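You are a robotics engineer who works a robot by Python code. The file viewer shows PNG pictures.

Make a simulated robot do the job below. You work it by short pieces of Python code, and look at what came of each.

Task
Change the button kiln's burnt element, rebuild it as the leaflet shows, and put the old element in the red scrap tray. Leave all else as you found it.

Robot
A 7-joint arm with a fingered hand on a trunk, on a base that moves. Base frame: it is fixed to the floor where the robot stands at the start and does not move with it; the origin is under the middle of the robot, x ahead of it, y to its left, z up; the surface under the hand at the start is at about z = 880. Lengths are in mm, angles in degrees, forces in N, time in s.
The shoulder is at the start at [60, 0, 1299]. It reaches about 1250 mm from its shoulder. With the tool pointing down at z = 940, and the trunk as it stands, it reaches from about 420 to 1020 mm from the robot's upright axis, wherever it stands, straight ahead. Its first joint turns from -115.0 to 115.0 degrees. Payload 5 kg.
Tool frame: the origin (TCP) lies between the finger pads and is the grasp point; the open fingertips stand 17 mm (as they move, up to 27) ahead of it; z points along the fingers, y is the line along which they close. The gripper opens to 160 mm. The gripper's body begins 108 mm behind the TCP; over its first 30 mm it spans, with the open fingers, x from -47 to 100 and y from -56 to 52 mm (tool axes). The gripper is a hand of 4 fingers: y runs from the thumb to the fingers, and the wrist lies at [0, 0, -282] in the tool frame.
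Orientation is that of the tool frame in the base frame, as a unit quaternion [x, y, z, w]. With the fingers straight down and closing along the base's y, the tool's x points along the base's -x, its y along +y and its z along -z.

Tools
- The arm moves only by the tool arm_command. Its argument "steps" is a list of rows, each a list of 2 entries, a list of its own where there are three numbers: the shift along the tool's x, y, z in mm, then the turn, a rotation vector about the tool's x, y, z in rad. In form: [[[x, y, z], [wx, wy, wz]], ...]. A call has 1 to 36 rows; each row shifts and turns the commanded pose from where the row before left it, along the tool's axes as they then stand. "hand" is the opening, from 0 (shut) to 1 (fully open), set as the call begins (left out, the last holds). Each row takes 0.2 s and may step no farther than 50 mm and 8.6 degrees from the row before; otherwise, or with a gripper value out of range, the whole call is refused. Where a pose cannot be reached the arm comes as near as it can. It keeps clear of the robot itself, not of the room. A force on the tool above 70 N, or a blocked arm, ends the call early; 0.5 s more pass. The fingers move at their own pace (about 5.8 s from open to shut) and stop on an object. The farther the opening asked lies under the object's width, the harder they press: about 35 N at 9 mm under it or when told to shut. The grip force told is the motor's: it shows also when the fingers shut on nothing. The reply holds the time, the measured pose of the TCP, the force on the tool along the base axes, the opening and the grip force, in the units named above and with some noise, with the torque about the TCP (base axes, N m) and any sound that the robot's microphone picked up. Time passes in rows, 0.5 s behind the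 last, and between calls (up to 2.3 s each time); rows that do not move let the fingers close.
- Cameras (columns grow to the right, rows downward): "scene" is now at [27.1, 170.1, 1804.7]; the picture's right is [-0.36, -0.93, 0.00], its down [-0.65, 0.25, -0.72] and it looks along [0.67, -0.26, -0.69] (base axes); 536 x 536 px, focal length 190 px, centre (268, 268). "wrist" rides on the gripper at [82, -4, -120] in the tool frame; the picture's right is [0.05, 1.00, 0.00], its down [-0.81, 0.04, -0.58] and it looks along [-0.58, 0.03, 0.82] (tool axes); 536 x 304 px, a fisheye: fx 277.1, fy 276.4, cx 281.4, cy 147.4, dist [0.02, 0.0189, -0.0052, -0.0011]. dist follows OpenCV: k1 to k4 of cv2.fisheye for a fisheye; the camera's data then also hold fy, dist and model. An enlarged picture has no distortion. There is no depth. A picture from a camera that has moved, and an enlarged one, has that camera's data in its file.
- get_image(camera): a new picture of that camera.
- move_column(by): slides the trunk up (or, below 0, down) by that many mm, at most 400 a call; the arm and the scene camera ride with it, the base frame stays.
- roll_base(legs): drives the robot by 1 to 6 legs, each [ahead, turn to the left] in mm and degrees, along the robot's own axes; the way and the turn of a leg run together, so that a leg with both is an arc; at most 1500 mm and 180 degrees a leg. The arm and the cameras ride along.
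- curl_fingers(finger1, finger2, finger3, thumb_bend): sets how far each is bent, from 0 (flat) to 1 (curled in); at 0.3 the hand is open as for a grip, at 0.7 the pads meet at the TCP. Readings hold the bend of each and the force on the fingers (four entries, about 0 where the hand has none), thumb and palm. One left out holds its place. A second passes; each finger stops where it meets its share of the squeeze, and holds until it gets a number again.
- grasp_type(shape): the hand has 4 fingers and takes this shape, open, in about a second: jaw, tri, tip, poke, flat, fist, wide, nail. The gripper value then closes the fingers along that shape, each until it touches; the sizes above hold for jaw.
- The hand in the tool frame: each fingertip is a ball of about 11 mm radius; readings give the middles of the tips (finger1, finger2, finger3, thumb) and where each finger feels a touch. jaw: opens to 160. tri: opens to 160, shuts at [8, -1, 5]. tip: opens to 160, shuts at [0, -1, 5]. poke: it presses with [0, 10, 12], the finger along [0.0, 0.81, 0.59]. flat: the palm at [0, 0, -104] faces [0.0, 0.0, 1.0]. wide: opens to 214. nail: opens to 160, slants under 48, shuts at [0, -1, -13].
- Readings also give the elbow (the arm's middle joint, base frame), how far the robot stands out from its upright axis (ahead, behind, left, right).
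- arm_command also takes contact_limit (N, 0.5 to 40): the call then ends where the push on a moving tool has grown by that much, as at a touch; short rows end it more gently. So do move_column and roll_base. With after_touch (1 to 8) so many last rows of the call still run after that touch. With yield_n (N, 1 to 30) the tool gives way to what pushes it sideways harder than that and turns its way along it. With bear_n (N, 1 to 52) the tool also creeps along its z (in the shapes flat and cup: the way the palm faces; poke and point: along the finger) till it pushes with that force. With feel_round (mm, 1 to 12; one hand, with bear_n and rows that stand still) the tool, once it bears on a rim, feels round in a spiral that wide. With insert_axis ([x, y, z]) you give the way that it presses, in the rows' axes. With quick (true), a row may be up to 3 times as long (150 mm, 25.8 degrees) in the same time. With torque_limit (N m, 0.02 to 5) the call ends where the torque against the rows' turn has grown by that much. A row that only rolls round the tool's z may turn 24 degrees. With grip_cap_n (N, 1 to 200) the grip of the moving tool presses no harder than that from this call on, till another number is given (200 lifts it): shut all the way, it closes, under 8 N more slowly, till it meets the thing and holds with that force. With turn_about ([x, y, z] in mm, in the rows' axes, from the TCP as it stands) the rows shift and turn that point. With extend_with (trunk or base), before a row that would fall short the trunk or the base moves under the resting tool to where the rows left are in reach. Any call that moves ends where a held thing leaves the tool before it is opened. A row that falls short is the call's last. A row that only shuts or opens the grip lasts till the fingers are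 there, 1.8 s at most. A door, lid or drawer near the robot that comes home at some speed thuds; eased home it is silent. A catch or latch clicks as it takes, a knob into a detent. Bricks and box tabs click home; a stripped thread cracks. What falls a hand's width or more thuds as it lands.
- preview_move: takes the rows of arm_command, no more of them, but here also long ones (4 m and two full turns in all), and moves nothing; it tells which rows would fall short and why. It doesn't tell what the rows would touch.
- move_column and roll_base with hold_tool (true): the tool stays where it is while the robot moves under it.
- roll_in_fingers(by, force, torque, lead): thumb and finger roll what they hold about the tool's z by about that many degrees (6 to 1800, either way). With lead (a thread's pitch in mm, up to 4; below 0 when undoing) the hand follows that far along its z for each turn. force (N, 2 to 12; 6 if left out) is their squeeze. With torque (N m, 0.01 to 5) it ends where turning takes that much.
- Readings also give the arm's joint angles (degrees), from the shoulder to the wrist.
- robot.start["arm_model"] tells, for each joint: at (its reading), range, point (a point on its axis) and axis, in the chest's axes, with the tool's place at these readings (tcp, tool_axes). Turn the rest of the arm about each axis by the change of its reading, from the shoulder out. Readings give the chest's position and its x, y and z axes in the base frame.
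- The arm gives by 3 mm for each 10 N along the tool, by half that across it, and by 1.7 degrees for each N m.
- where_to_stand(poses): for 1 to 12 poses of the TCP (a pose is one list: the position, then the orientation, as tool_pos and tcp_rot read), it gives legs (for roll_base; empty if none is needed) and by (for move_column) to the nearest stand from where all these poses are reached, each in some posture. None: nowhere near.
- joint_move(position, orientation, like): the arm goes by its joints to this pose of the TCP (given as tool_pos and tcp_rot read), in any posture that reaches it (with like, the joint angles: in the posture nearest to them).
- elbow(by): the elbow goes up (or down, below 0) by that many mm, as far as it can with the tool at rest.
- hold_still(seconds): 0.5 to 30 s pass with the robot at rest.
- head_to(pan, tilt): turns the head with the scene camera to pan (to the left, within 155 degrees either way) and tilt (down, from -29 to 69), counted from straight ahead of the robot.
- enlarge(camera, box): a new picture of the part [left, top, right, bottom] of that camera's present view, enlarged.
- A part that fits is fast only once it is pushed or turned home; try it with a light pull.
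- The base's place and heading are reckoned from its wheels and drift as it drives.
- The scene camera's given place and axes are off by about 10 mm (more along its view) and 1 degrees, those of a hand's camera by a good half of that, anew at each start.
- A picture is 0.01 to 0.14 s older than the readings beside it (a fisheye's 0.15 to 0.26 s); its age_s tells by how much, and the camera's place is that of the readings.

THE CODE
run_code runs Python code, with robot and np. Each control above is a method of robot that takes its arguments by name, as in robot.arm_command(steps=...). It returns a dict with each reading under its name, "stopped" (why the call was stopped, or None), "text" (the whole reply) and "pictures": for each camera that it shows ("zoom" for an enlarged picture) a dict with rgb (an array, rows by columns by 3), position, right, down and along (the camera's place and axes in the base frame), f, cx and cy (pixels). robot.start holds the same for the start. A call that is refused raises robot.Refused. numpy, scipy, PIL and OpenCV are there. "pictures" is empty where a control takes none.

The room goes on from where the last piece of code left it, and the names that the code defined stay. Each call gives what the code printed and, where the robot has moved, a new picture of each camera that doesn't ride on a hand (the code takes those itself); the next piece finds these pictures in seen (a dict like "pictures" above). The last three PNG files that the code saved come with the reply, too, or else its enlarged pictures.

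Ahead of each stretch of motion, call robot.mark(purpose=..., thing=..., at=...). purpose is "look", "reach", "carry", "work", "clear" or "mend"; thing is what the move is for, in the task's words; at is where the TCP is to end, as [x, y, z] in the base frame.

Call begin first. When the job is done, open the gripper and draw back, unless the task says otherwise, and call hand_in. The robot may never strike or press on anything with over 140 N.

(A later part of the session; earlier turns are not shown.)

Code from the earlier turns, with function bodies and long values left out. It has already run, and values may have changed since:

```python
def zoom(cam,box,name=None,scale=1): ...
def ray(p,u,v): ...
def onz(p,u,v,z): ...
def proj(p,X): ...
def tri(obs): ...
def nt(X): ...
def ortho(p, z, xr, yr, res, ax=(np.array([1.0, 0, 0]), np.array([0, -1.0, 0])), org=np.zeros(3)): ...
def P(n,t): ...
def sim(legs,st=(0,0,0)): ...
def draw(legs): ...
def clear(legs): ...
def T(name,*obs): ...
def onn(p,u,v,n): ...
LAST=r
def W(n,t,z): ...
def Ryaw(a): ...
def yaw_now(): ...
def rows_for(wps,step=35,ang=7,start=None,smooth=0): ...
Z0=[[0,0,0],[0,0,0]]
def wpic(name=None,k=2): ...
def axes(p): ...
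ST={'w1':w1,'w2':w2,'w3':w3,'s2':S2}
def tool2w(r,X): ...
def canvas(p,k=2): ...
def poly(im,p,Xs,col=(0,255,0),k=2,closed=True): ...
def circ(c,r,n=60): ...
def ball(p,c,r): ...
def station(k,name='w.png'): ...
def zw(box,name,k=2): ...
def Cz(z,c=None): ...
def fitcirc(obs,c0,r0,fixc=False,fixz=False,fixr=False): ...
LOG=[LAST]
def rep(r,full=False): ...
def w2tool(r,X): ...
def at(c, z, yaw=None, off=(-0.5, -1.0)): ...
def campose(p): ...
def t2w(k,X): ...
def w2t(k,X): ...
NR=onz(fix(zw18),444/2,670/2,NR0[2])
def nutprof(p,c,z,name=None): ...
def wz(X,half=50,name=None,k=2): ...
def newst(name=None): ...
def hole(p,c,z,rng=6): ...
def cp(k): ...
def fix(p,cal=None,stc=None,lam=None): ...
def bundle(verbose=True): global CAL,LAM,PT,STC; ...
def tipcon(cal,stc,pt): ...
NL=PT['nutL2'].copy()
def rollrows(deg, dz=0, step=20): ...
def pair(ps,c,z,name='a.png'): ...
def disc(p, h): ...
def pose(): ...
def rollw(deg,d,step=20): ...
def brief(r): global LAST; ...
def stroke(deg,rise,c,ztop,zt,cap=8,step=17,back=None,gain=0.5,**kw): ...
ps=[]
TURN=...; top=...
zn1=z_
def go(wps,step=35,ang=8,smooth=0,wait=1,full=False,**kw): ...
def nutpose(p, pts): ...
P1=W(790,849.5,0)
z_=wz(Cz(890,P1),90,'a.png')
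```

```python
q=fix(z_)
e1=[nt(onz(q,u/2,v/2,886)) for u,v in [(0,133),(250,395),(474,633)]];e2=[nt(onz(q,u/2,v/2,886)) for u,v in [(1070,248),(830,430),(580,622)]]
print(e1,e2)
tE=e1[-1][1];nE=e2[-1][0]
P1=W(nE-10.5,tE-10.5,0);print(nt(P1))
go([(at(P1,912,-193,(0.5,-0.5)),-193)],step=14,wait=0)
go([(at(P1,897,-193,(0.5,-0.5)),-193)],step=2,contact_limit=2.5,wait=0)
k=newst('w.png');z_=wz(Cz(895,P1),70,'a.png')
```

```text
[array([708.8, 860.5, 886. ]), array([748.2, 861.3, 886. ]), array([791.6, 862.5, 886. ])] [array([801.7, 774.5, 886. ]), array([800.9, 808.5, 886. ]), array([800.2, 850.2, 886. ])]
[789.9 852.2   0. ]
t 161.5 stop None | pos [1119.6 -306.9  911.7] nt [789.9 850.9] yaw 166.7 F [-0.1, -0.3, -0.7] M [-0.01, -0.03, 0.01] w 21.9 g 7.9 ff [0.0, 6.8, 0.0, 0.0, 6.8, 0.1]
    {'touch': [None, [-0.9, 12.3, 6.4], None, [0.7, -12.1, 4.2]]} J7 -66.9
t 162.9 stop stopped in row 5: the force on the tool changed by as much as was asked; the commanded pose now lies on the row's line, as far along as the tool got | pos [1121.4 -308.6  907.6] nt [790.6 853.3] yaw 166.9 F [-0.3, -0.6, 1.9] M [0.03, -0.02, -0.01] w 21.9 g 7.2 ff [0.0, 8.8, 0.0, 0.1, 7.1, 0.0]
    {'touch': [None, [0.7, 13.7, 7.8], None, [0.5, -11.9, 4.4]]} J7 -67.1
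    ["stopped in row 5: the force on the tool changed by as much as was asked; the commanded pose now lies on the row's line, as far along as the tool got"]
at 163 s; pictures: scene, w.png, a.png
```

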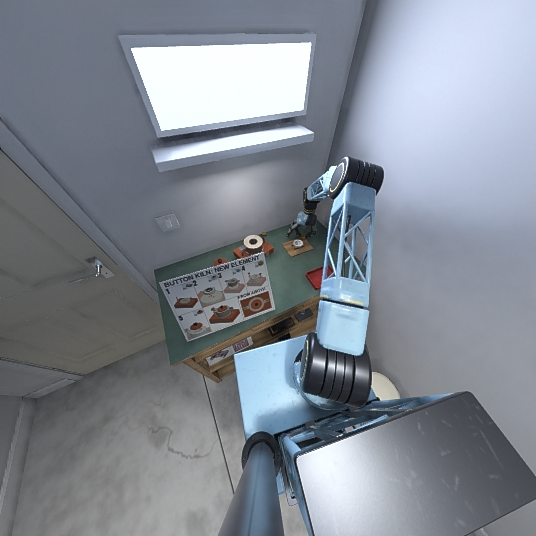

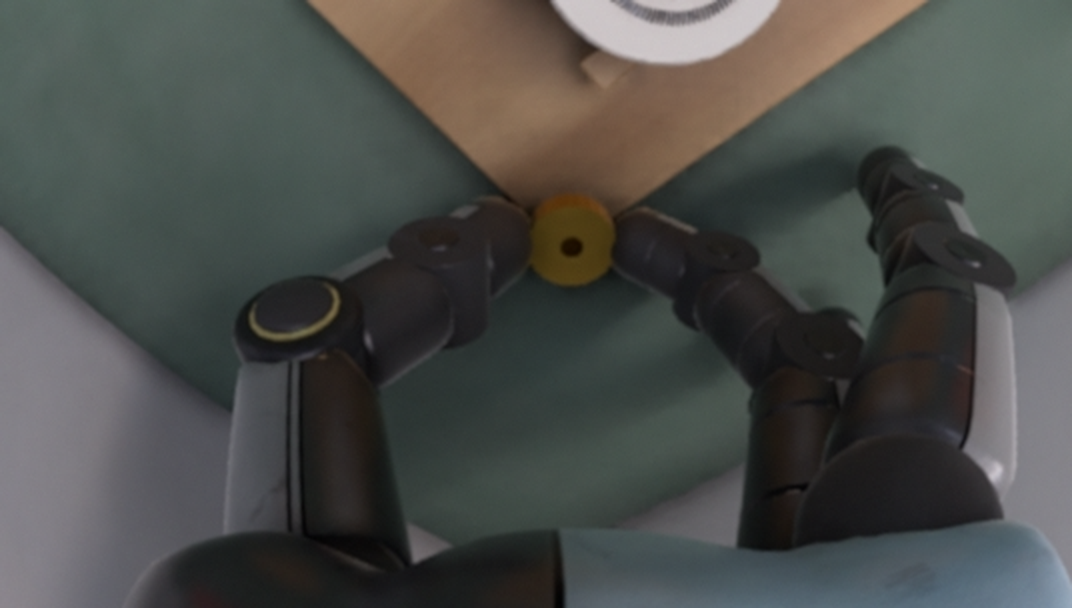

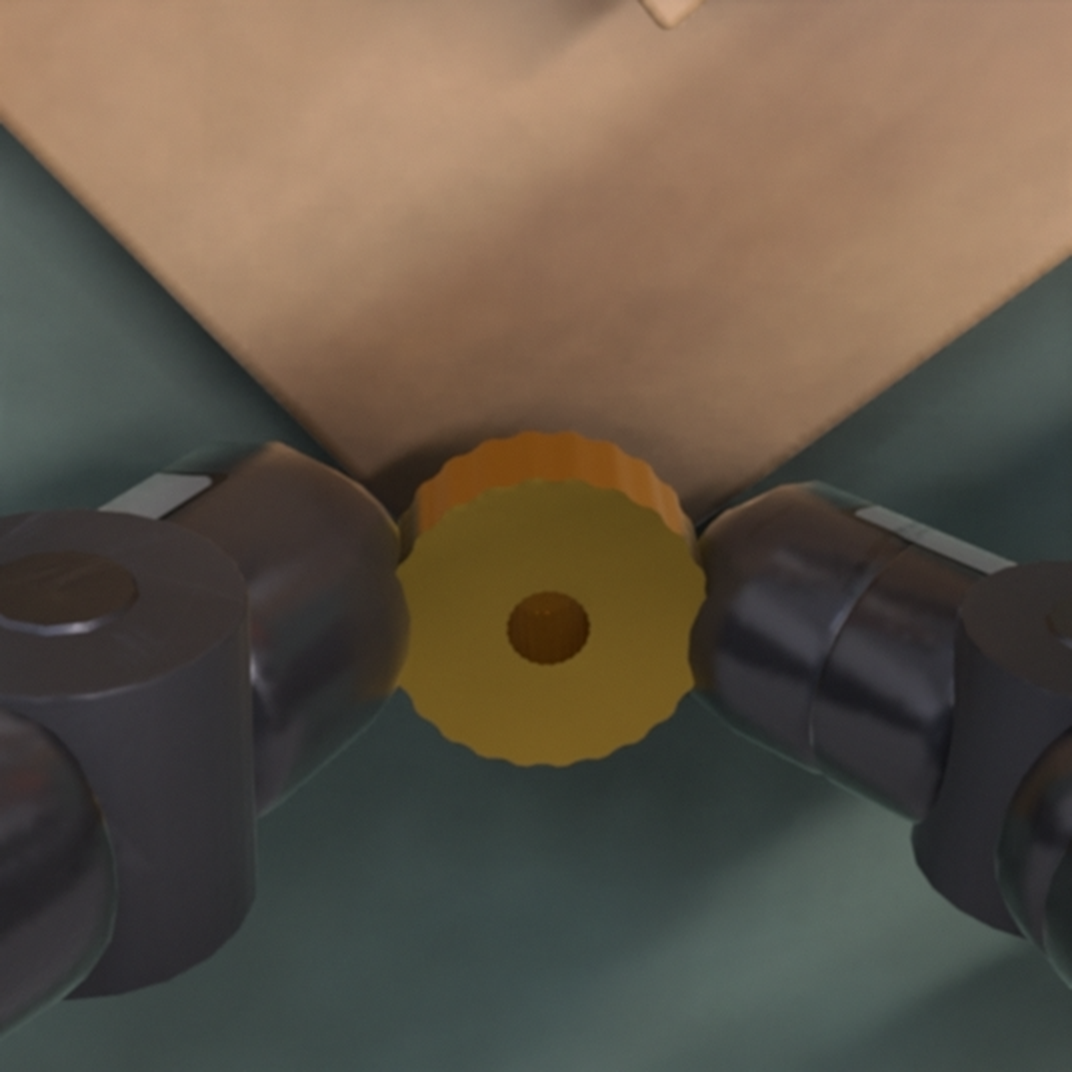

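```python
rep(robot.arm_command(steps=[[[4,0,-1],[0,0,0]],[[5,0,1],[0,0,0]],Z0]))
P1=pose()[0];print(P1)
robot.mark(purpose='clear',thing='left nut',at=Cz(1030,P1).tolist())
rep(robot.arm_command(steps=[Z0,Z0],hand=0.25))
k=newst('w.png');z_=wz(Cz(895,P1),70,'a.png');print(hole(z_,P1,900.5,10))
```

```text
t 163.8 stop None | pos [1111.3 -308.1  908.1] nt [782.2 847.5] yaw 166.8 F [-0.5, -0.4, 1.2] M [0.01, 0.0, 0.02] w 21.9 g 8.0 ff [0.0, 7.8, 0.1, 0.0, 6.9, 0.0]
    {'touch': [None, [-0.2, 13.8, 7.3], None, [0.1, -11.9, 3.8]]} J7 -66.8
[1111.6 -307.9  907.8]
t 165.7 stop None | pos [1113.1 -307.4  907.9] nt [784.1 847.9] yaw 166.8 F [0.3, 0.5, 0.6] M [0.01, -0.02, -0.04] w 41.0 g 0.0 ff [0.0, 0.5, 0.1, 0.0, 0.0, 0.1]
    {'mean force': [-0.01, -0.05, 0.33], 'touch': [None, [6.3, 30.3, 18.4], None, None]} J7 -66.8
(array([1112.9, -308.4,  900.5]), np.float64(0.52))
at 166 s; pictures: scene, w.png, a.png
```

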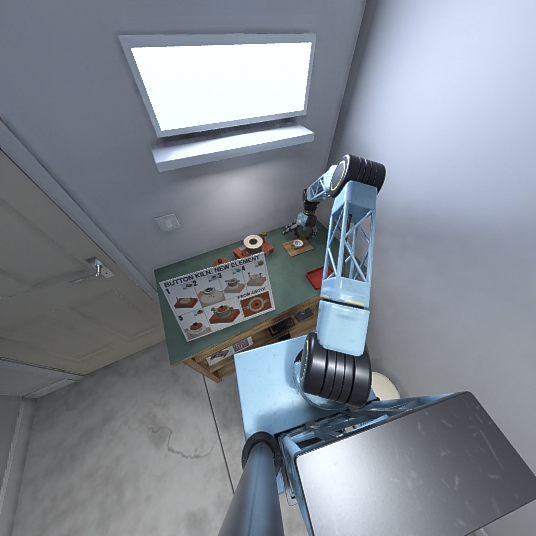

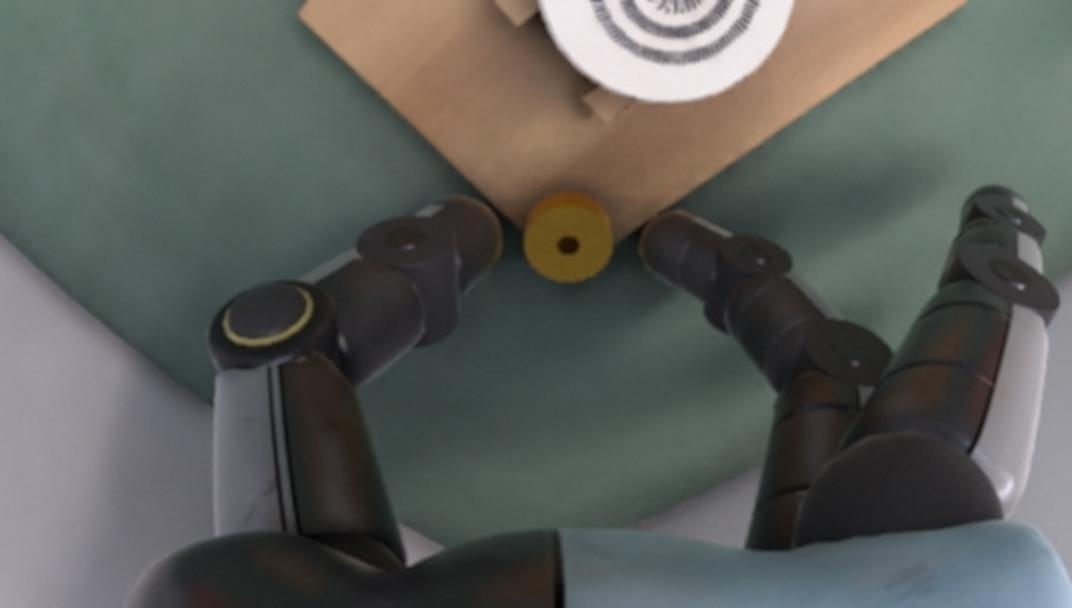

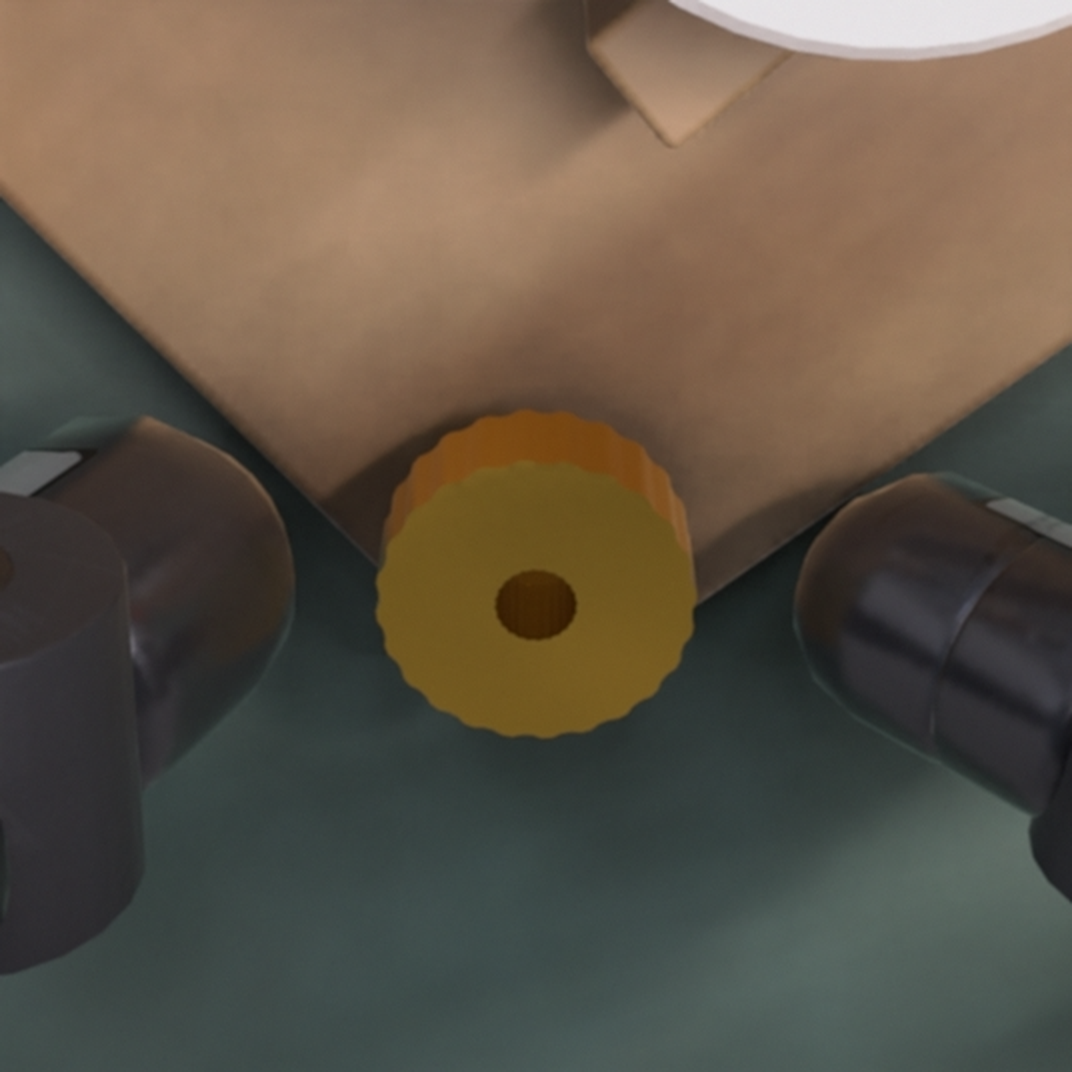

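```python
N1=hole(z_,P1,902,10)[0];zN1=z_;RN1=LAST
robot.mark(purpose='reach',thing='right nut',at=Cz(1005,NR).tolist())
go([(Cz(935,P1),-193,14),(W(765,785,985),-190)],smooth=1)
k=newst('w.png');E0=W(743,780,915);ze1=wz(E0,60,'a.png');ze1b=zw([130,0,430,220],'b.png')
```

```text
t 167.3 stop None | pos [1063.6 -263.9  985.8] nt [765.  784.8] yaw 170.2 F [0.1, -0.1, 0.0] M [0.02, 0.01, 0.0] w 39.9 g 0.0 ff [0.1, 0.0, 0.1, 0.0, 0.0, 0.1]
    {} J7 -65.8
at 167 s; pictures: scene, w.png, a.png, b.png
```

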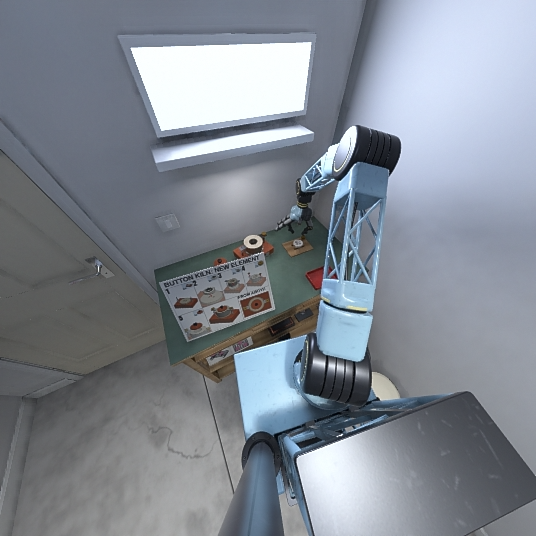

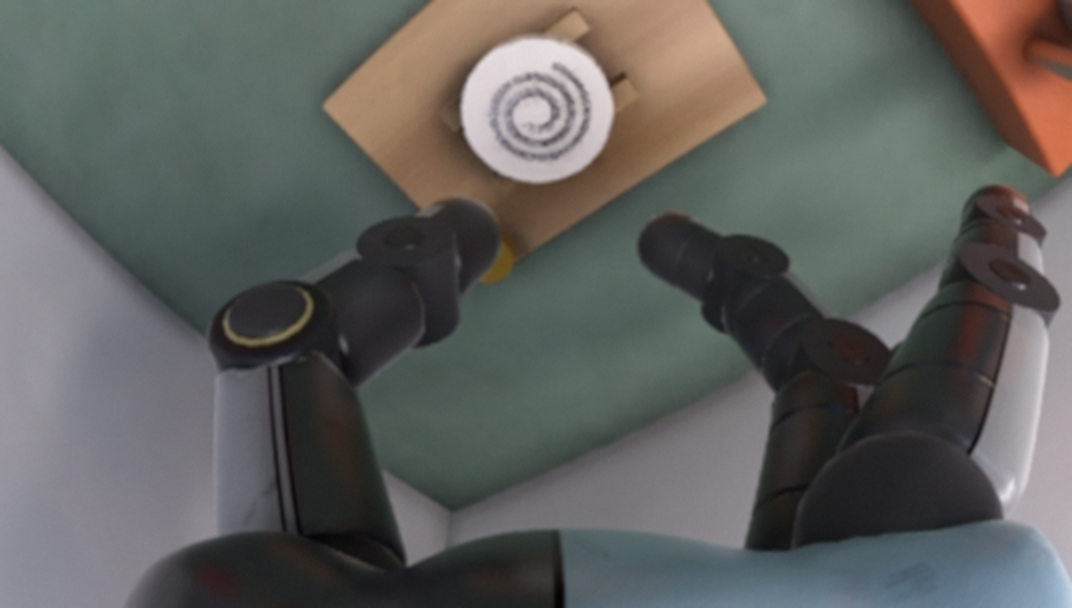

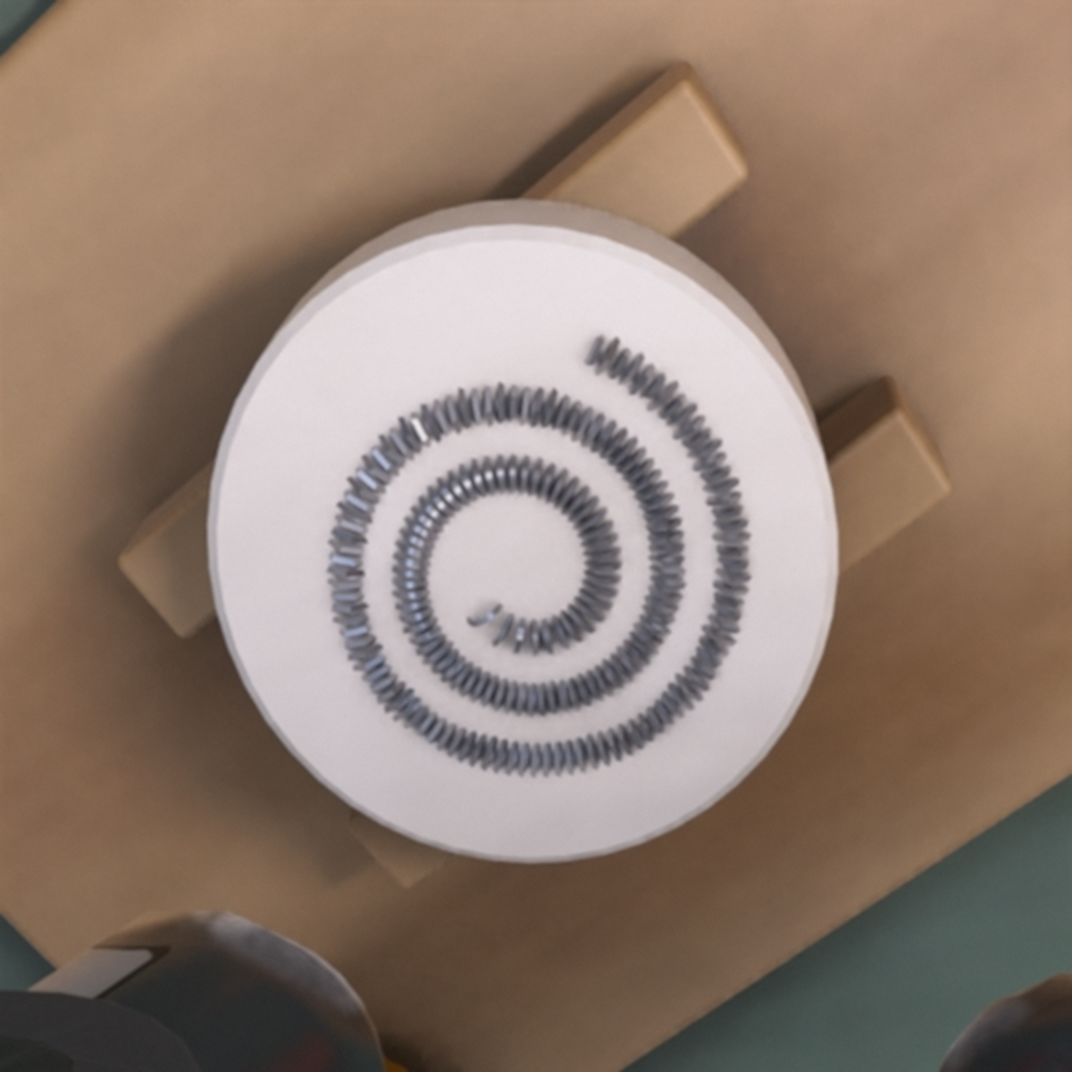

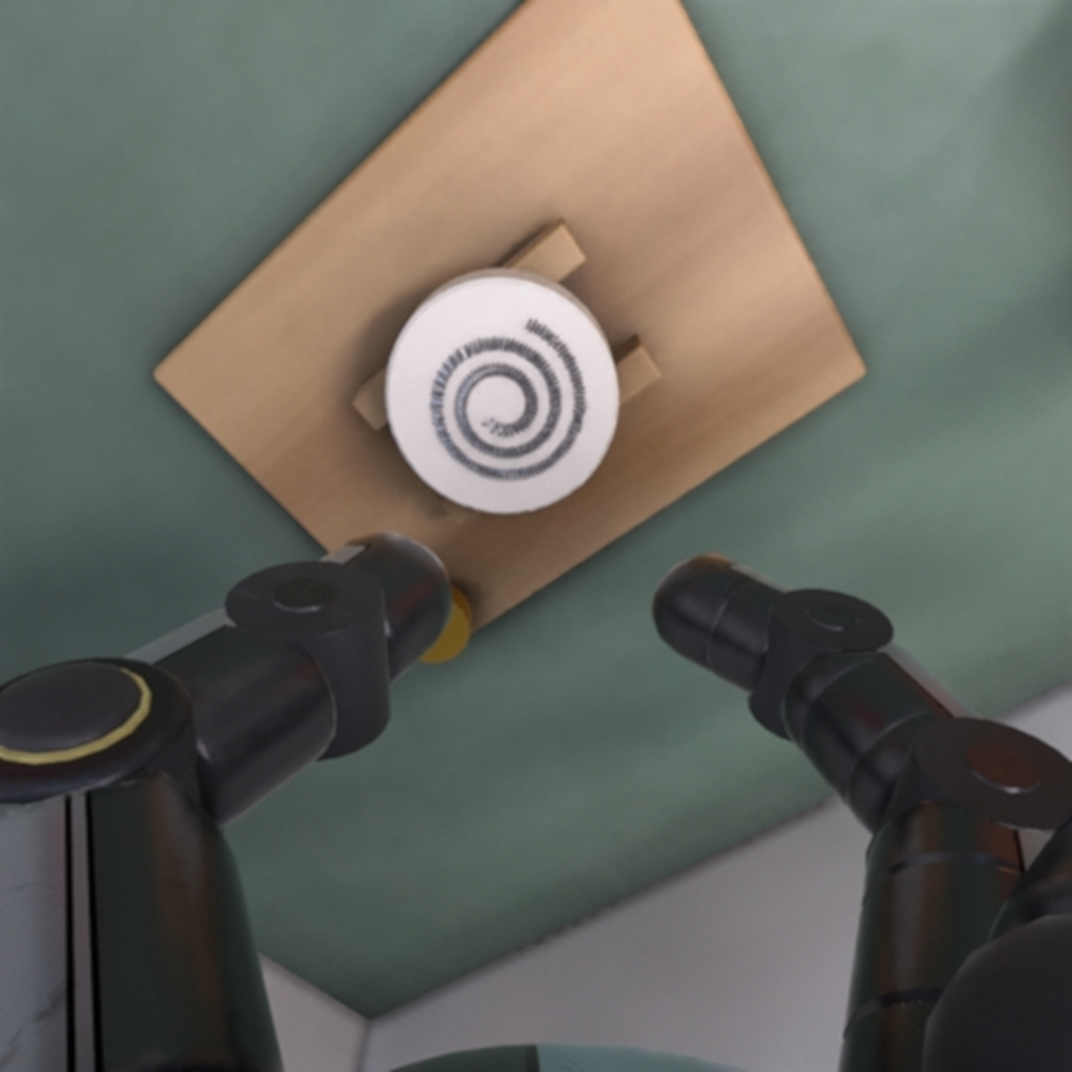

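```python
go([(W(785,730,1030),-187),(Cz(1032,NR),-185)],smooth=1,hand=0.24)
k=newst('w.png');z_=wz(Cz(998,NR),60,'a.png');h,sc=hole(z_,NR,998.2);print(h,sc,NR,w2t(k,h),disc(z_,h))
```

```text
t 169.4 stop None | pos [1014.7  -66.2 1030.9] nt [827.6 591. ] yaw 175.1 F [-0.1, 0.5, -0.4] M [0.03, 0.02, 0.01] w 39.5 g 0.1 ff [0.1, 0.0, 0.1, 0.1, 0.0, 0.0]
    {} J7 -55.3
[1017.4  -64.5  998.2] 0.76 [1016.7  -64.5  997.3] [-1.9  1.1 32.8] 0.98
at 169 s; pictures: scene, w.png, a.png
```

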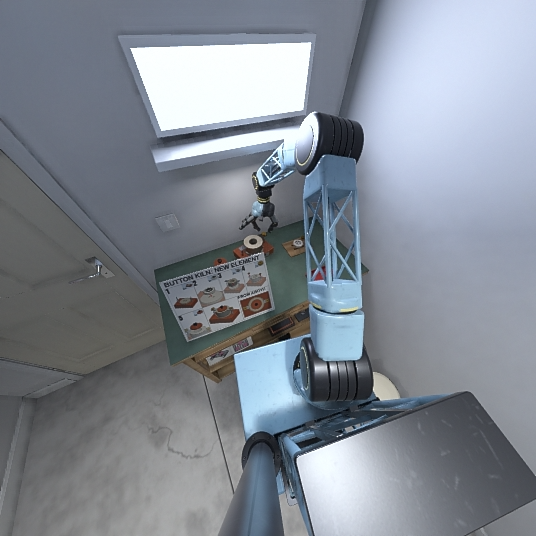

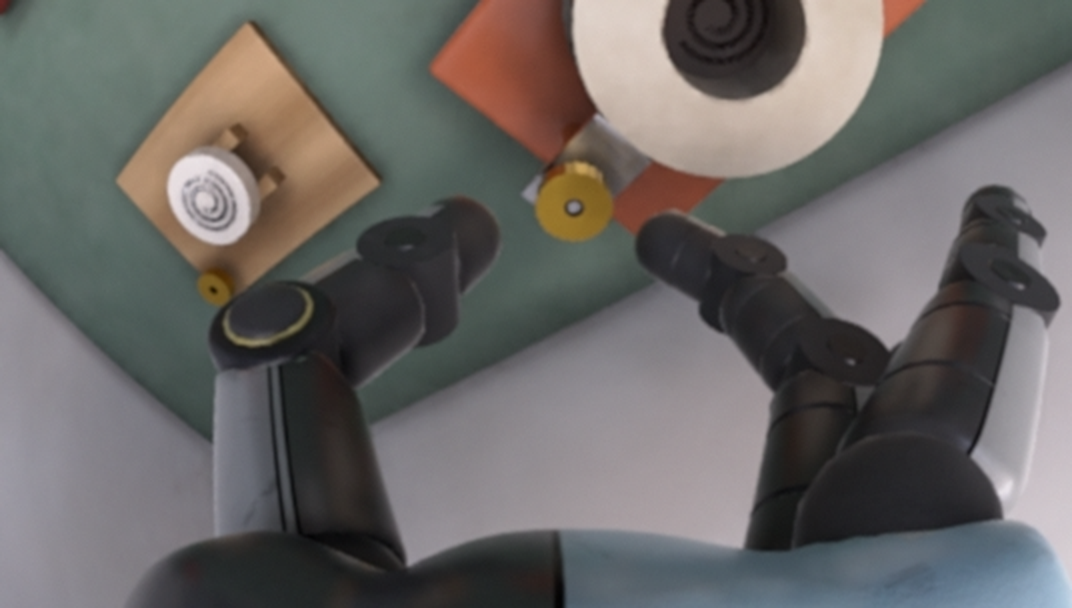

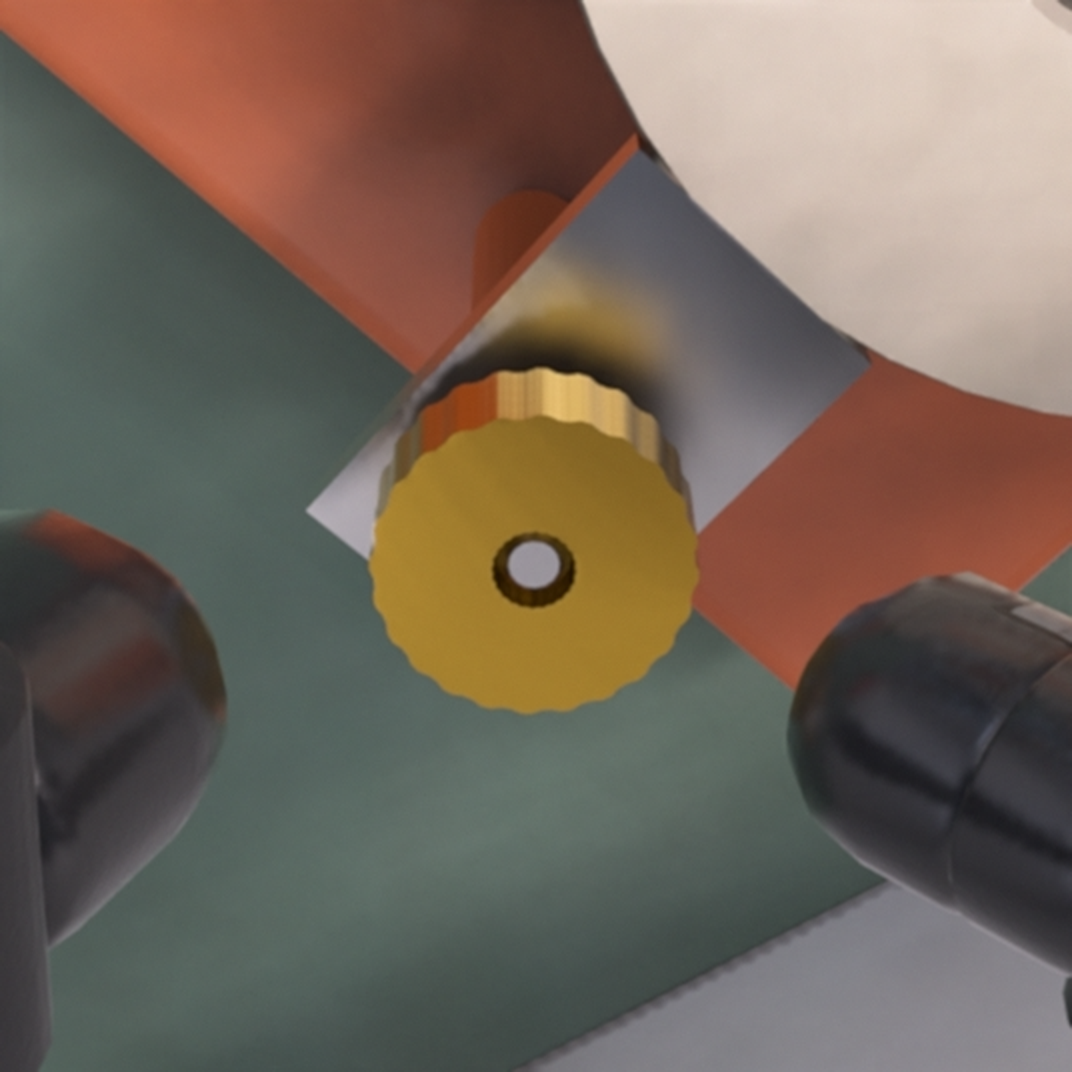

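```python
NR=np.array([1017.1,-64.5,997.2])
go([(at(NR,1012,-186,(0,-0.3)),-186)],step=10,wait=0,hand=0.21)
go([(at(NR,1005.3,-186,(0,-0.3)),-186)],step=2.5,contact_limit=3)
k=newst();z_=wz(Cz(998,NR),55);h,sc=hole(z_,NR,998.2);print(pose()[0],h,sc,w2t(k,h),disc(z_,h))
robot.mark(purpose='work',thing='right nut',at=Cz(1008,NR).tolist())
if np.linalg.norm(w2t(k,h)[:2])<1.8:
    brief(robot.arm_command(steps=[Z0]+rollrows(16,0.1,4)+rollrows(112,0.7,14)+[Z0]*3,hand=0.1,grip_cap_n=13,torque_limit=0.25))
    TURN=128
    k=newst();zb_=wz(Cz(998,NR),55);pair([z_,zb_],NR,998.4);print(disc(zb_,hole(zb_,NR,998.4)[0]))
```

```text
t 170.3 stop None | pos [1017.5  -64.  1011.5] nt [831.1 590.6] yaw 174.0 F [-0.2, -0.1, -0.9] M [-0.02, -0.05, -0.01] w 35.3 g 0.1 ff [0.0, 0.1, 0.0, 0.1, 0.0, 0.1]
    {} J7 -54.0
t 171.3 stop None | pos [1016.4  -64.5 1007.5] nt [829.9 590.5] yaw 173.9 F [1.2, -0.5, 0.7] M [-0.01, -0.04, 0.0] w 35.5 g 0.0 ff [0.0, 0.1, 0.0, 0.0, 0.0, 0.0]
    {} J7 -53.7
[1016.5  -63.4 1007.2] [1015.9  -63.8  998.2] 0.8 [ 0.5 -1.   8.8] 0.94
t 175.5 None pos [1016.4  -63.2 1008.6] yaw -58 F [-4.04, 1.56, 2.39] Mz -0.02 w 21.1 [[0.4, 13.4, 8.0], [-0.1, -11.0, 8.5]] []
[1015.8  -63.8  998.4] 0.79 [ 0.6 -1.   8.6]
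[1016.8  -63.   998.4] 0.9 [ 0.1  0.1 10.3]
1.21
at 176 s; pictures: scene, a.png
```

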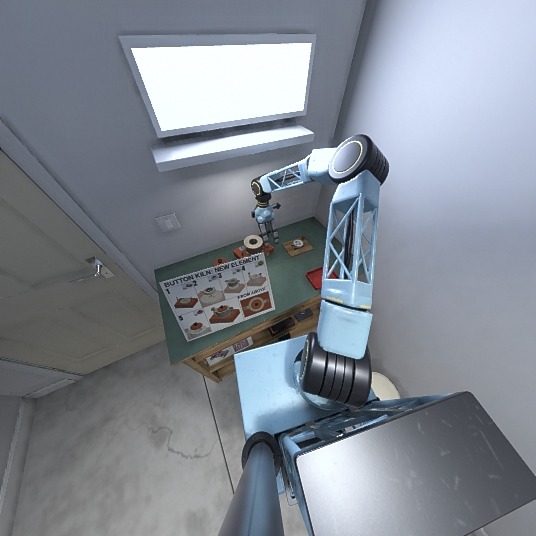

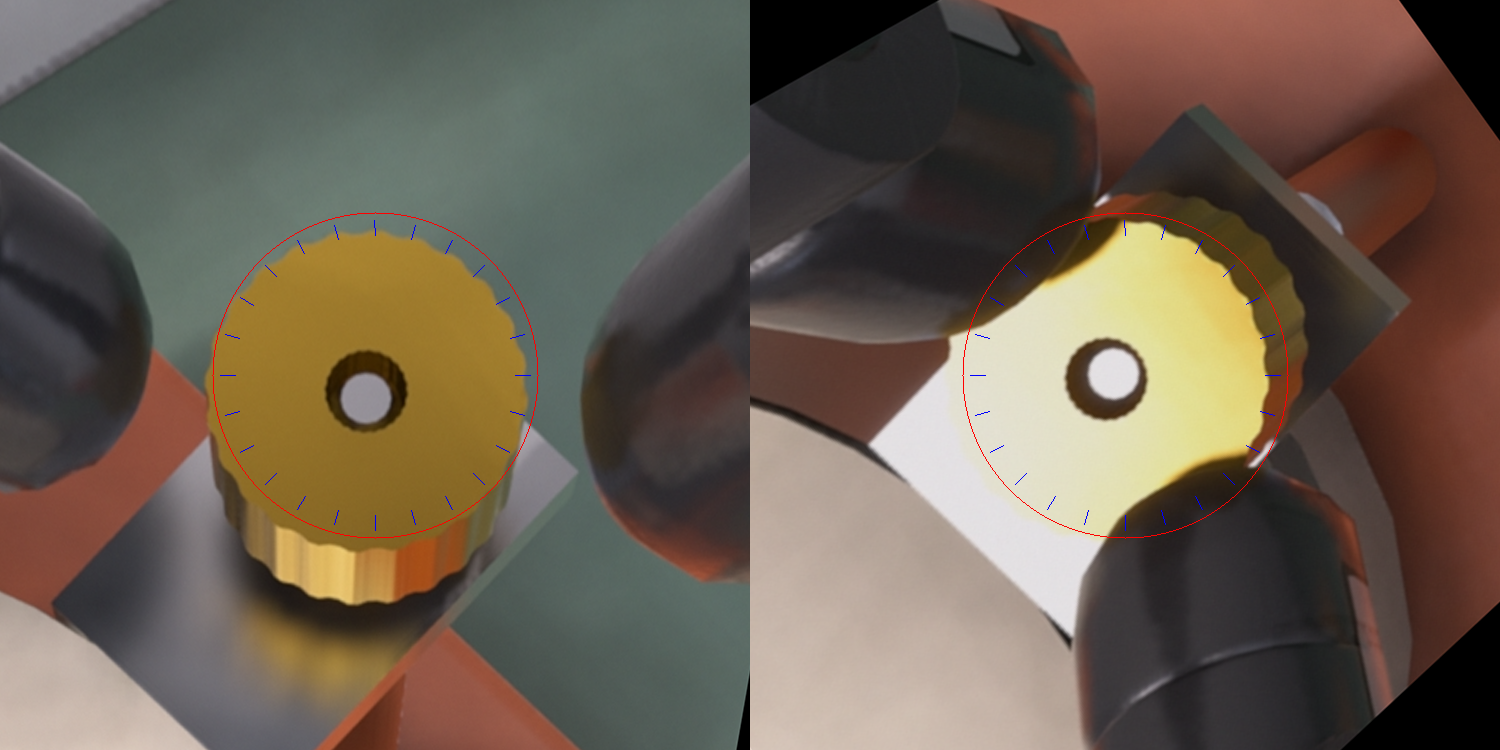

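```python
NR=np.array([1016.6,-63.8,997.2])
def stroke(deg,rise,c,ztop,zt,cap=8,step=17,back=None,gain=0.5,**kw):
    global DEP
    F=np.array(LAST.get('mean force',[0,0,0]))
    d=(Cz(zt,c)-pose()[0])*[gain,gain,0.8]+F*[0.08,0.08,0.15]
    r1=brief(robot.arm_command(steps=[Z0]+rollw(-deg if back is None else back,d,23.6),hand=0.21))
    if r1['stopped']: return None
    r2=brief(robot.arm_command(steps=[Z0]+rollrows(deg,rise,step)+[Z0,Z0],hand=0.1,grip_cap_n=cap,**kw))
    k=newst();p=wz(Cz(ztop,c),55);h,sc=hole(p,c,ztop);DEP=disc(p,h);print('   hole',h,sc,'in tool',w2t(k,h),'depth',DEP,'turns %.2f'%(TURN/360))
    return p
ps=[];DEP=1.21
for i in range(8):
    d0=DEP;TURN+=130;top=998.0+TURN/360
    ps.append(stroke(130,0.5 if i<6 else 1.2,NR,top,1006.0,torque_limit=0.2,step=19))
    if LAST['stopped'] or DEP-d0>0.8 or np.linalg.norm(LAST['mean force'])>8: break
pair(ps[-2:],NR,top)
```

```text
t 179.2 None pos [1018.9  -63.2 1006. ] yaw 172 F [-0.3, 0.2, -0.1] Mz 0.03 w 34.0 [] []
t 182.2 None pos [1016.7  -64.2 1006.2] yaw -58 F [-4.23, 1.78, 0.14] Mz -0.03 w 19.9 [[-0.4, 12.7, 7.6], [1.0, -11.9, 5.3]] []
   hole [1017.1  -64.9  998.7] 0.87 in tool [0.2 0.2 7.3] depth 1.57 turns 0.72
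t 185.9 None pos [1018.   -62.5 1006.3] yaw 172 F [0.7, 0.8, 0.1] Mz 0.0 w 34.6 [] []
t 188.8 None pos [1016.2  -63.1 1007.3] yaw -58 F [-2.88, 1.93, 0.68] Mz -0.03 w 21.6 [[-1.1, 14.0, 6.1], [1.2, -11.9, 5.5]] []
   hole [1016.7  -62.9  999.1] 0.85 in tool [ 0.1 -0.1  8.3] depth 1.85 turns 1.08
t 191.6 None pos [1015.7  -62.1 1006.7] yaw 172 F [0.0, 0.0, 0.3] Mz 0.0 w 33.5 [] []
t 194.3 None pos [1016.6  -61.9 1007.4] yaw -57 F [-4.58, 0.77, -0.34] Mz 0.0 w 23.0 [[-0.1, 13.6, 5.5], [2.2, -11.2, 6.1]] []
   hole [1017.3  -62.   999.4] 0.81 in tool [0.7 0.3 7.6] depth 2.12 turns 1.44
t 198.0 None pos [1016.9  -63.2 1005.3] yaw 172 F [0.9, -0.9, 0.5] Mz 0.0 w 33.2 [] []
t 201.1 None pos [1015.8  -64.1 1006.4] yaw -58 F [-4.52, 2.08, 0.0] Mz -0.01 w 20.1 [[1.8, 13.7, 7.2], [-0.8, -13.2, 5.3]] []
   hole [1016.4  -63.9  999.8] 0.79 in tool [-0.2 -0.1  6.4] depth 2.61 turns 1.80
t 204.8 None pos [1016.4  -64.5 1005.1] yaw 171 F [0.3, -0.1, -0.8] Mz -0.02 w 33.2 [] []
t 208.1 None pos [1016.6  -63.8 1006.3] yaw -58 F [-0.74, 0.76, -0.02] Mz -0.01 w 21.6 [[0.7, 13.4, 6.6], [0.0, -11.9, 3.9]] []
   hole [1017.3  -63.2 1000.2] 0.78 in tool [-0.3  0.4  6.1] depth 2.84 turns 2.16
t 211.5 None pos [1017.8  -63.8 1006.6] yaw 172 F [-0.1, -0.4, -0.9] Mz -0.01 w 34.6 [] []
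t 214.5 None pos [1016.9  -63.2 1006.6] yaw -58 F [-1.38, 2.24, -0.16] Mz 0.03 w 22.9 [[-1.3, 13.6, 6.0], [1.1, -12.0, 4.8]] []
   hole [1017.2  -63.3 1000.5] 0.75 in tool [ 0.3 -0.   6.2] depth 3.31 turns 2.52
t 217.3 None pos [1017.8  -62.8 1007.3] yaw 171 F [-0.5, 0.6, 0.3] Mz -0.01 w 33.8 [] []
t 220.2 None pos [1015.8  -63.2 1008.2] yaw -58 F [-0.43, 1.25, -0.51] Mz -0.01 w 21.7 [[-1.2, 13.1, 6.5], [1.9, -11.7, 4.6]] []
   hole [1016.   -62.4 1000.9] 0.76 in tool [-0.6  0.1  7.5] depth 3.8 turns 2.88
t 223.0 None pos [1017.1  -63.1 1008.2] yaw 172 F [0.1, 0.0, 0.8] Mz 0.0 w 32.9 [] []
t 225.9 None pos [1017.4  -63.2 1008.2] yaw -58 F [-4.86, 2.64, -0.14] Mz -0.01 w 22.9 [[1.2, 13.7, 6.2], [-0.8, -12.0, 3.3]] []
   hole [1017.2  -63.1 1001.2] 0.76 in tool [-0.5  0.4  6.8] depth 4.53 turns 3.24
[1016.1  -62.5 1001.2] 0.76 [-0.4  0.   7.2]
[1017.2  -63.1 1001.2] 0.76 [-0.5  0.4  6.8]
at 226 s; pictures: scene, a.png
```

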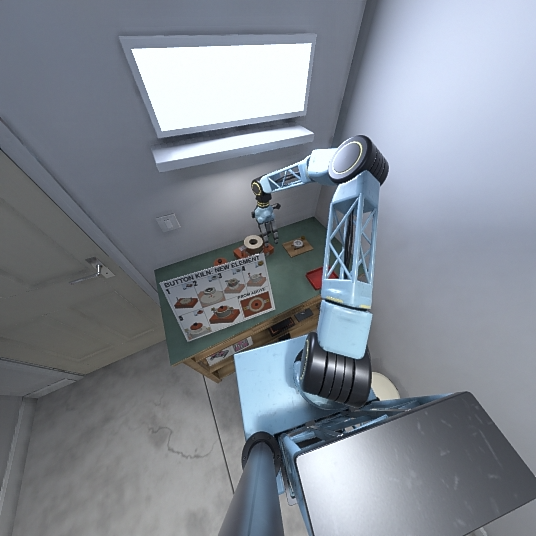

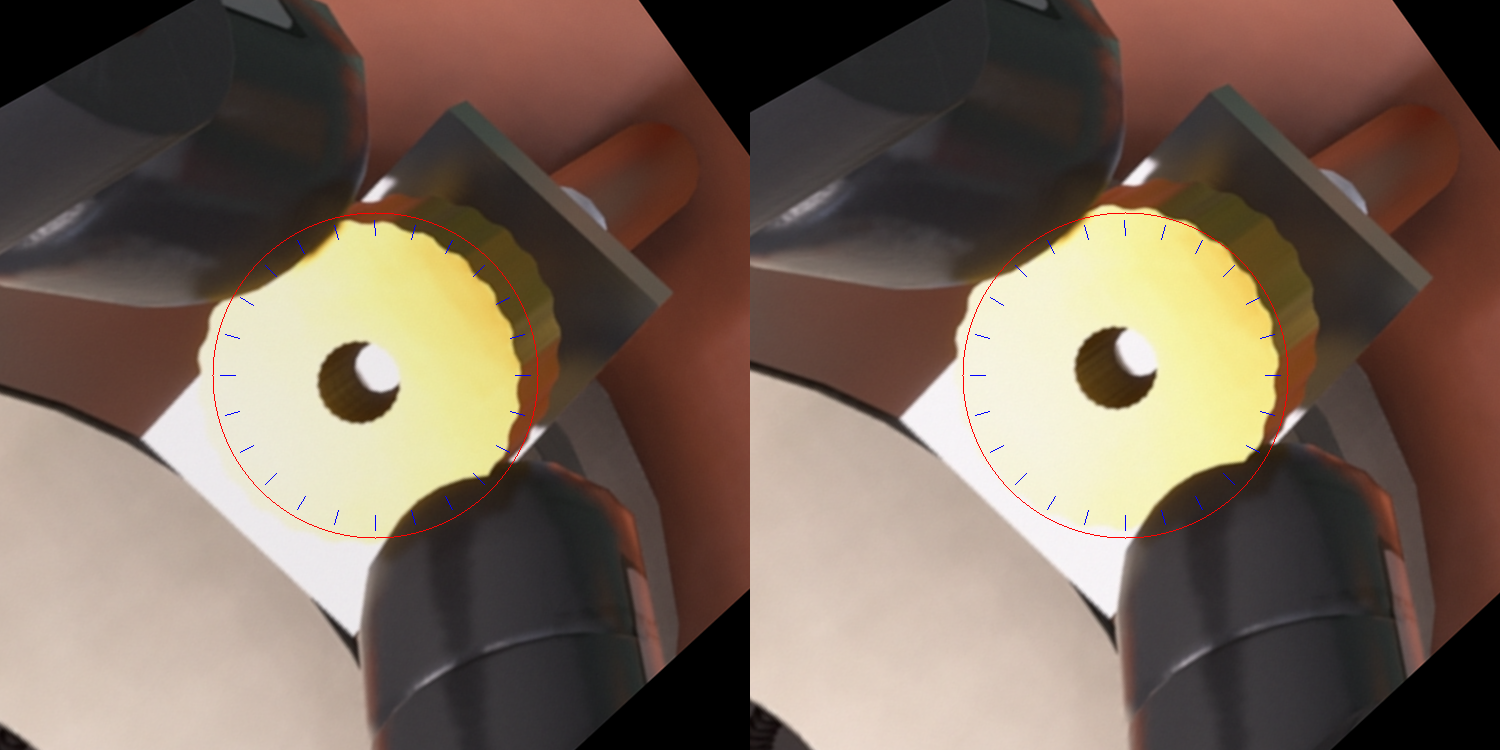

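```python
robot.mark(purpose='carry',thing='right nut',at=Cz(1035,NR).tolist())
d=pose()[1].inv().apply([-0.7,0.4,1.0]).tolist()
rep(robot.arm_command(steps=[[d,[0,0,0]]]))
rep(robot.arm_command(steps=[[[0,0,-1.5],[0,0,0]]]*2+[[[0,0,-3],[0,0,0]]]*3+[[[0,0,-5],[0,0,0]]]*3+[Z0],contact_limit=4))
k=newst('w.png');z_=wz(Cz(1010,NR),70,'a.png')
```

```text
t 226.4 stop None | pos [1016.4  -62.7 1009. ] nt [830.9 588.9] yaw -57.9 F [-2.6, 1.4, -1.8] M [0.03, -0.03, 0.01] w 22.9 g 7.8 ff [0.0, 6.9, 0.1, 0.0, 5.6, 0.0]
    {'touch': [None, [0.4, 14.4, 6.5], None, [-0.9, -12.6, 4.8]]} J7 -163.7
t 227.9 stop stopped in row 7: the held thing left the tool; the commanded pose is now the measured one | pos [1015.   -64.  1026.2] nt [829.  589.3] yaw -58.2 F [-1.1, 0.6, -0.1] M [0.03, -0.04, -0.01] w 13.9 g 0.0 ff [0.0, 0.0, 0.0, 0.1, 0.0, 0.1]
    {} J7 -164.0
    ['stopped in row 7: the held thing left the tool; the commanded pose is now the measured one']
at 228 s; pictures: scene, w.png, a.png
```

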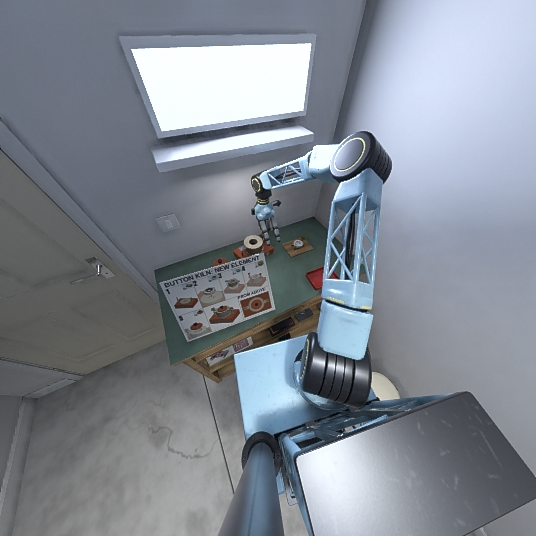

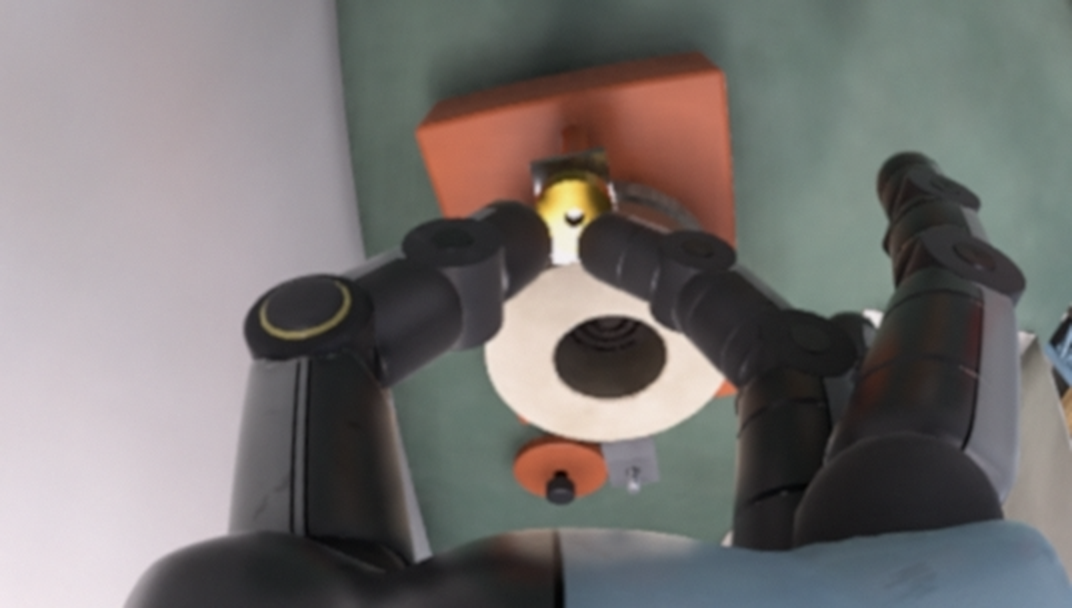

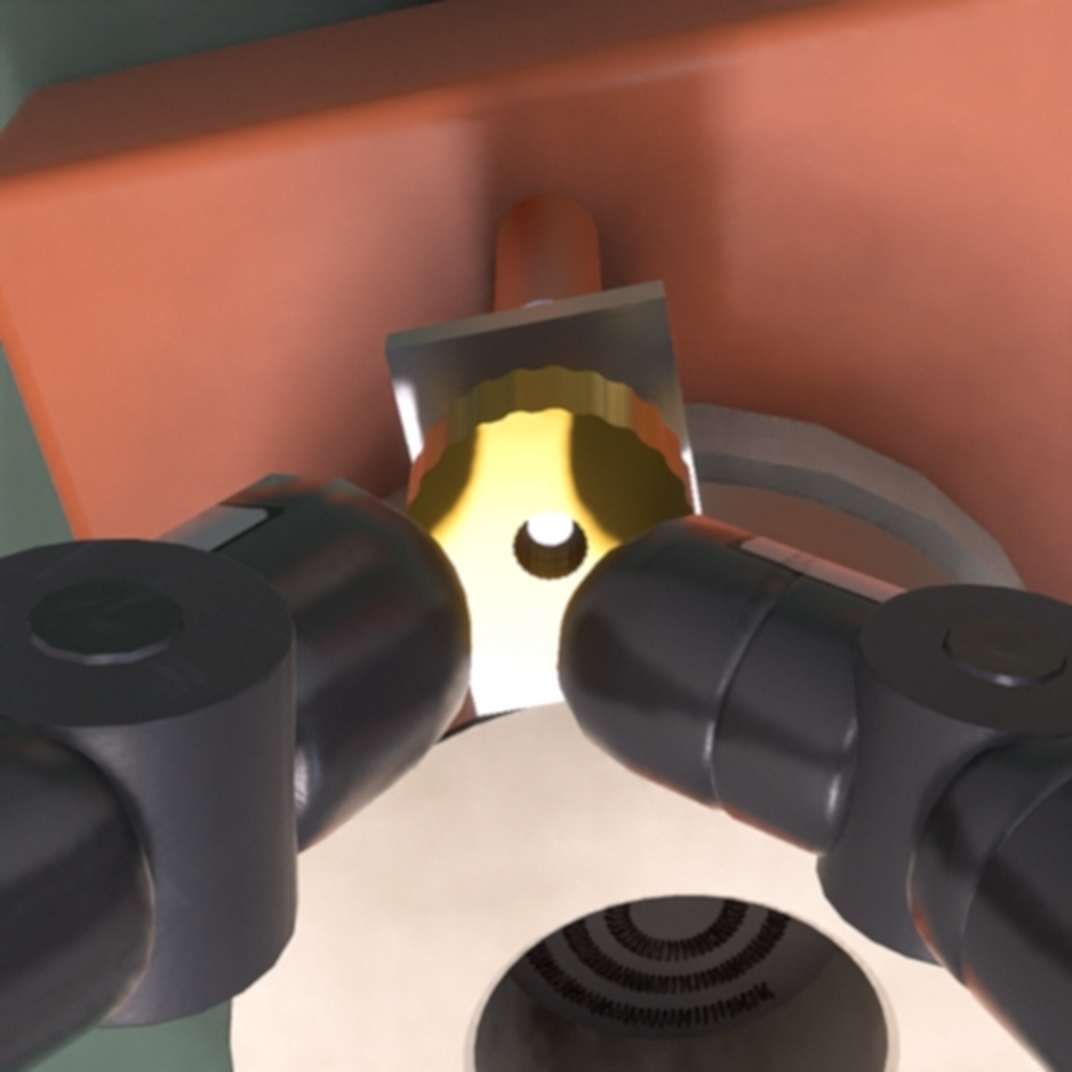

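```python
z2_=wz(Cz(1001,NR),35,'a.png');h,sc=hole(z2_,NR,1001.2);print(h,sc,disc(z2_,h),w2t(k,h))
pair([ps[-2],ps[-1],z2_],NR,1001.2,'b.png')
```

```text
[1014.   -61.8 1001.2] 0.84 4.51 [-1.9  1.2 25.5]
[1016.1  -62.5 1001.2] 0.76 [-0.4  0.   7.2]
[1017.2  -63.  1001.2] 0.76 [-0.6  0.4  6.9]
[1014.   -61.8 1001.2] 0.84 [-1.9  1.2 25.5]
at 228 s; pictures: a.png
```

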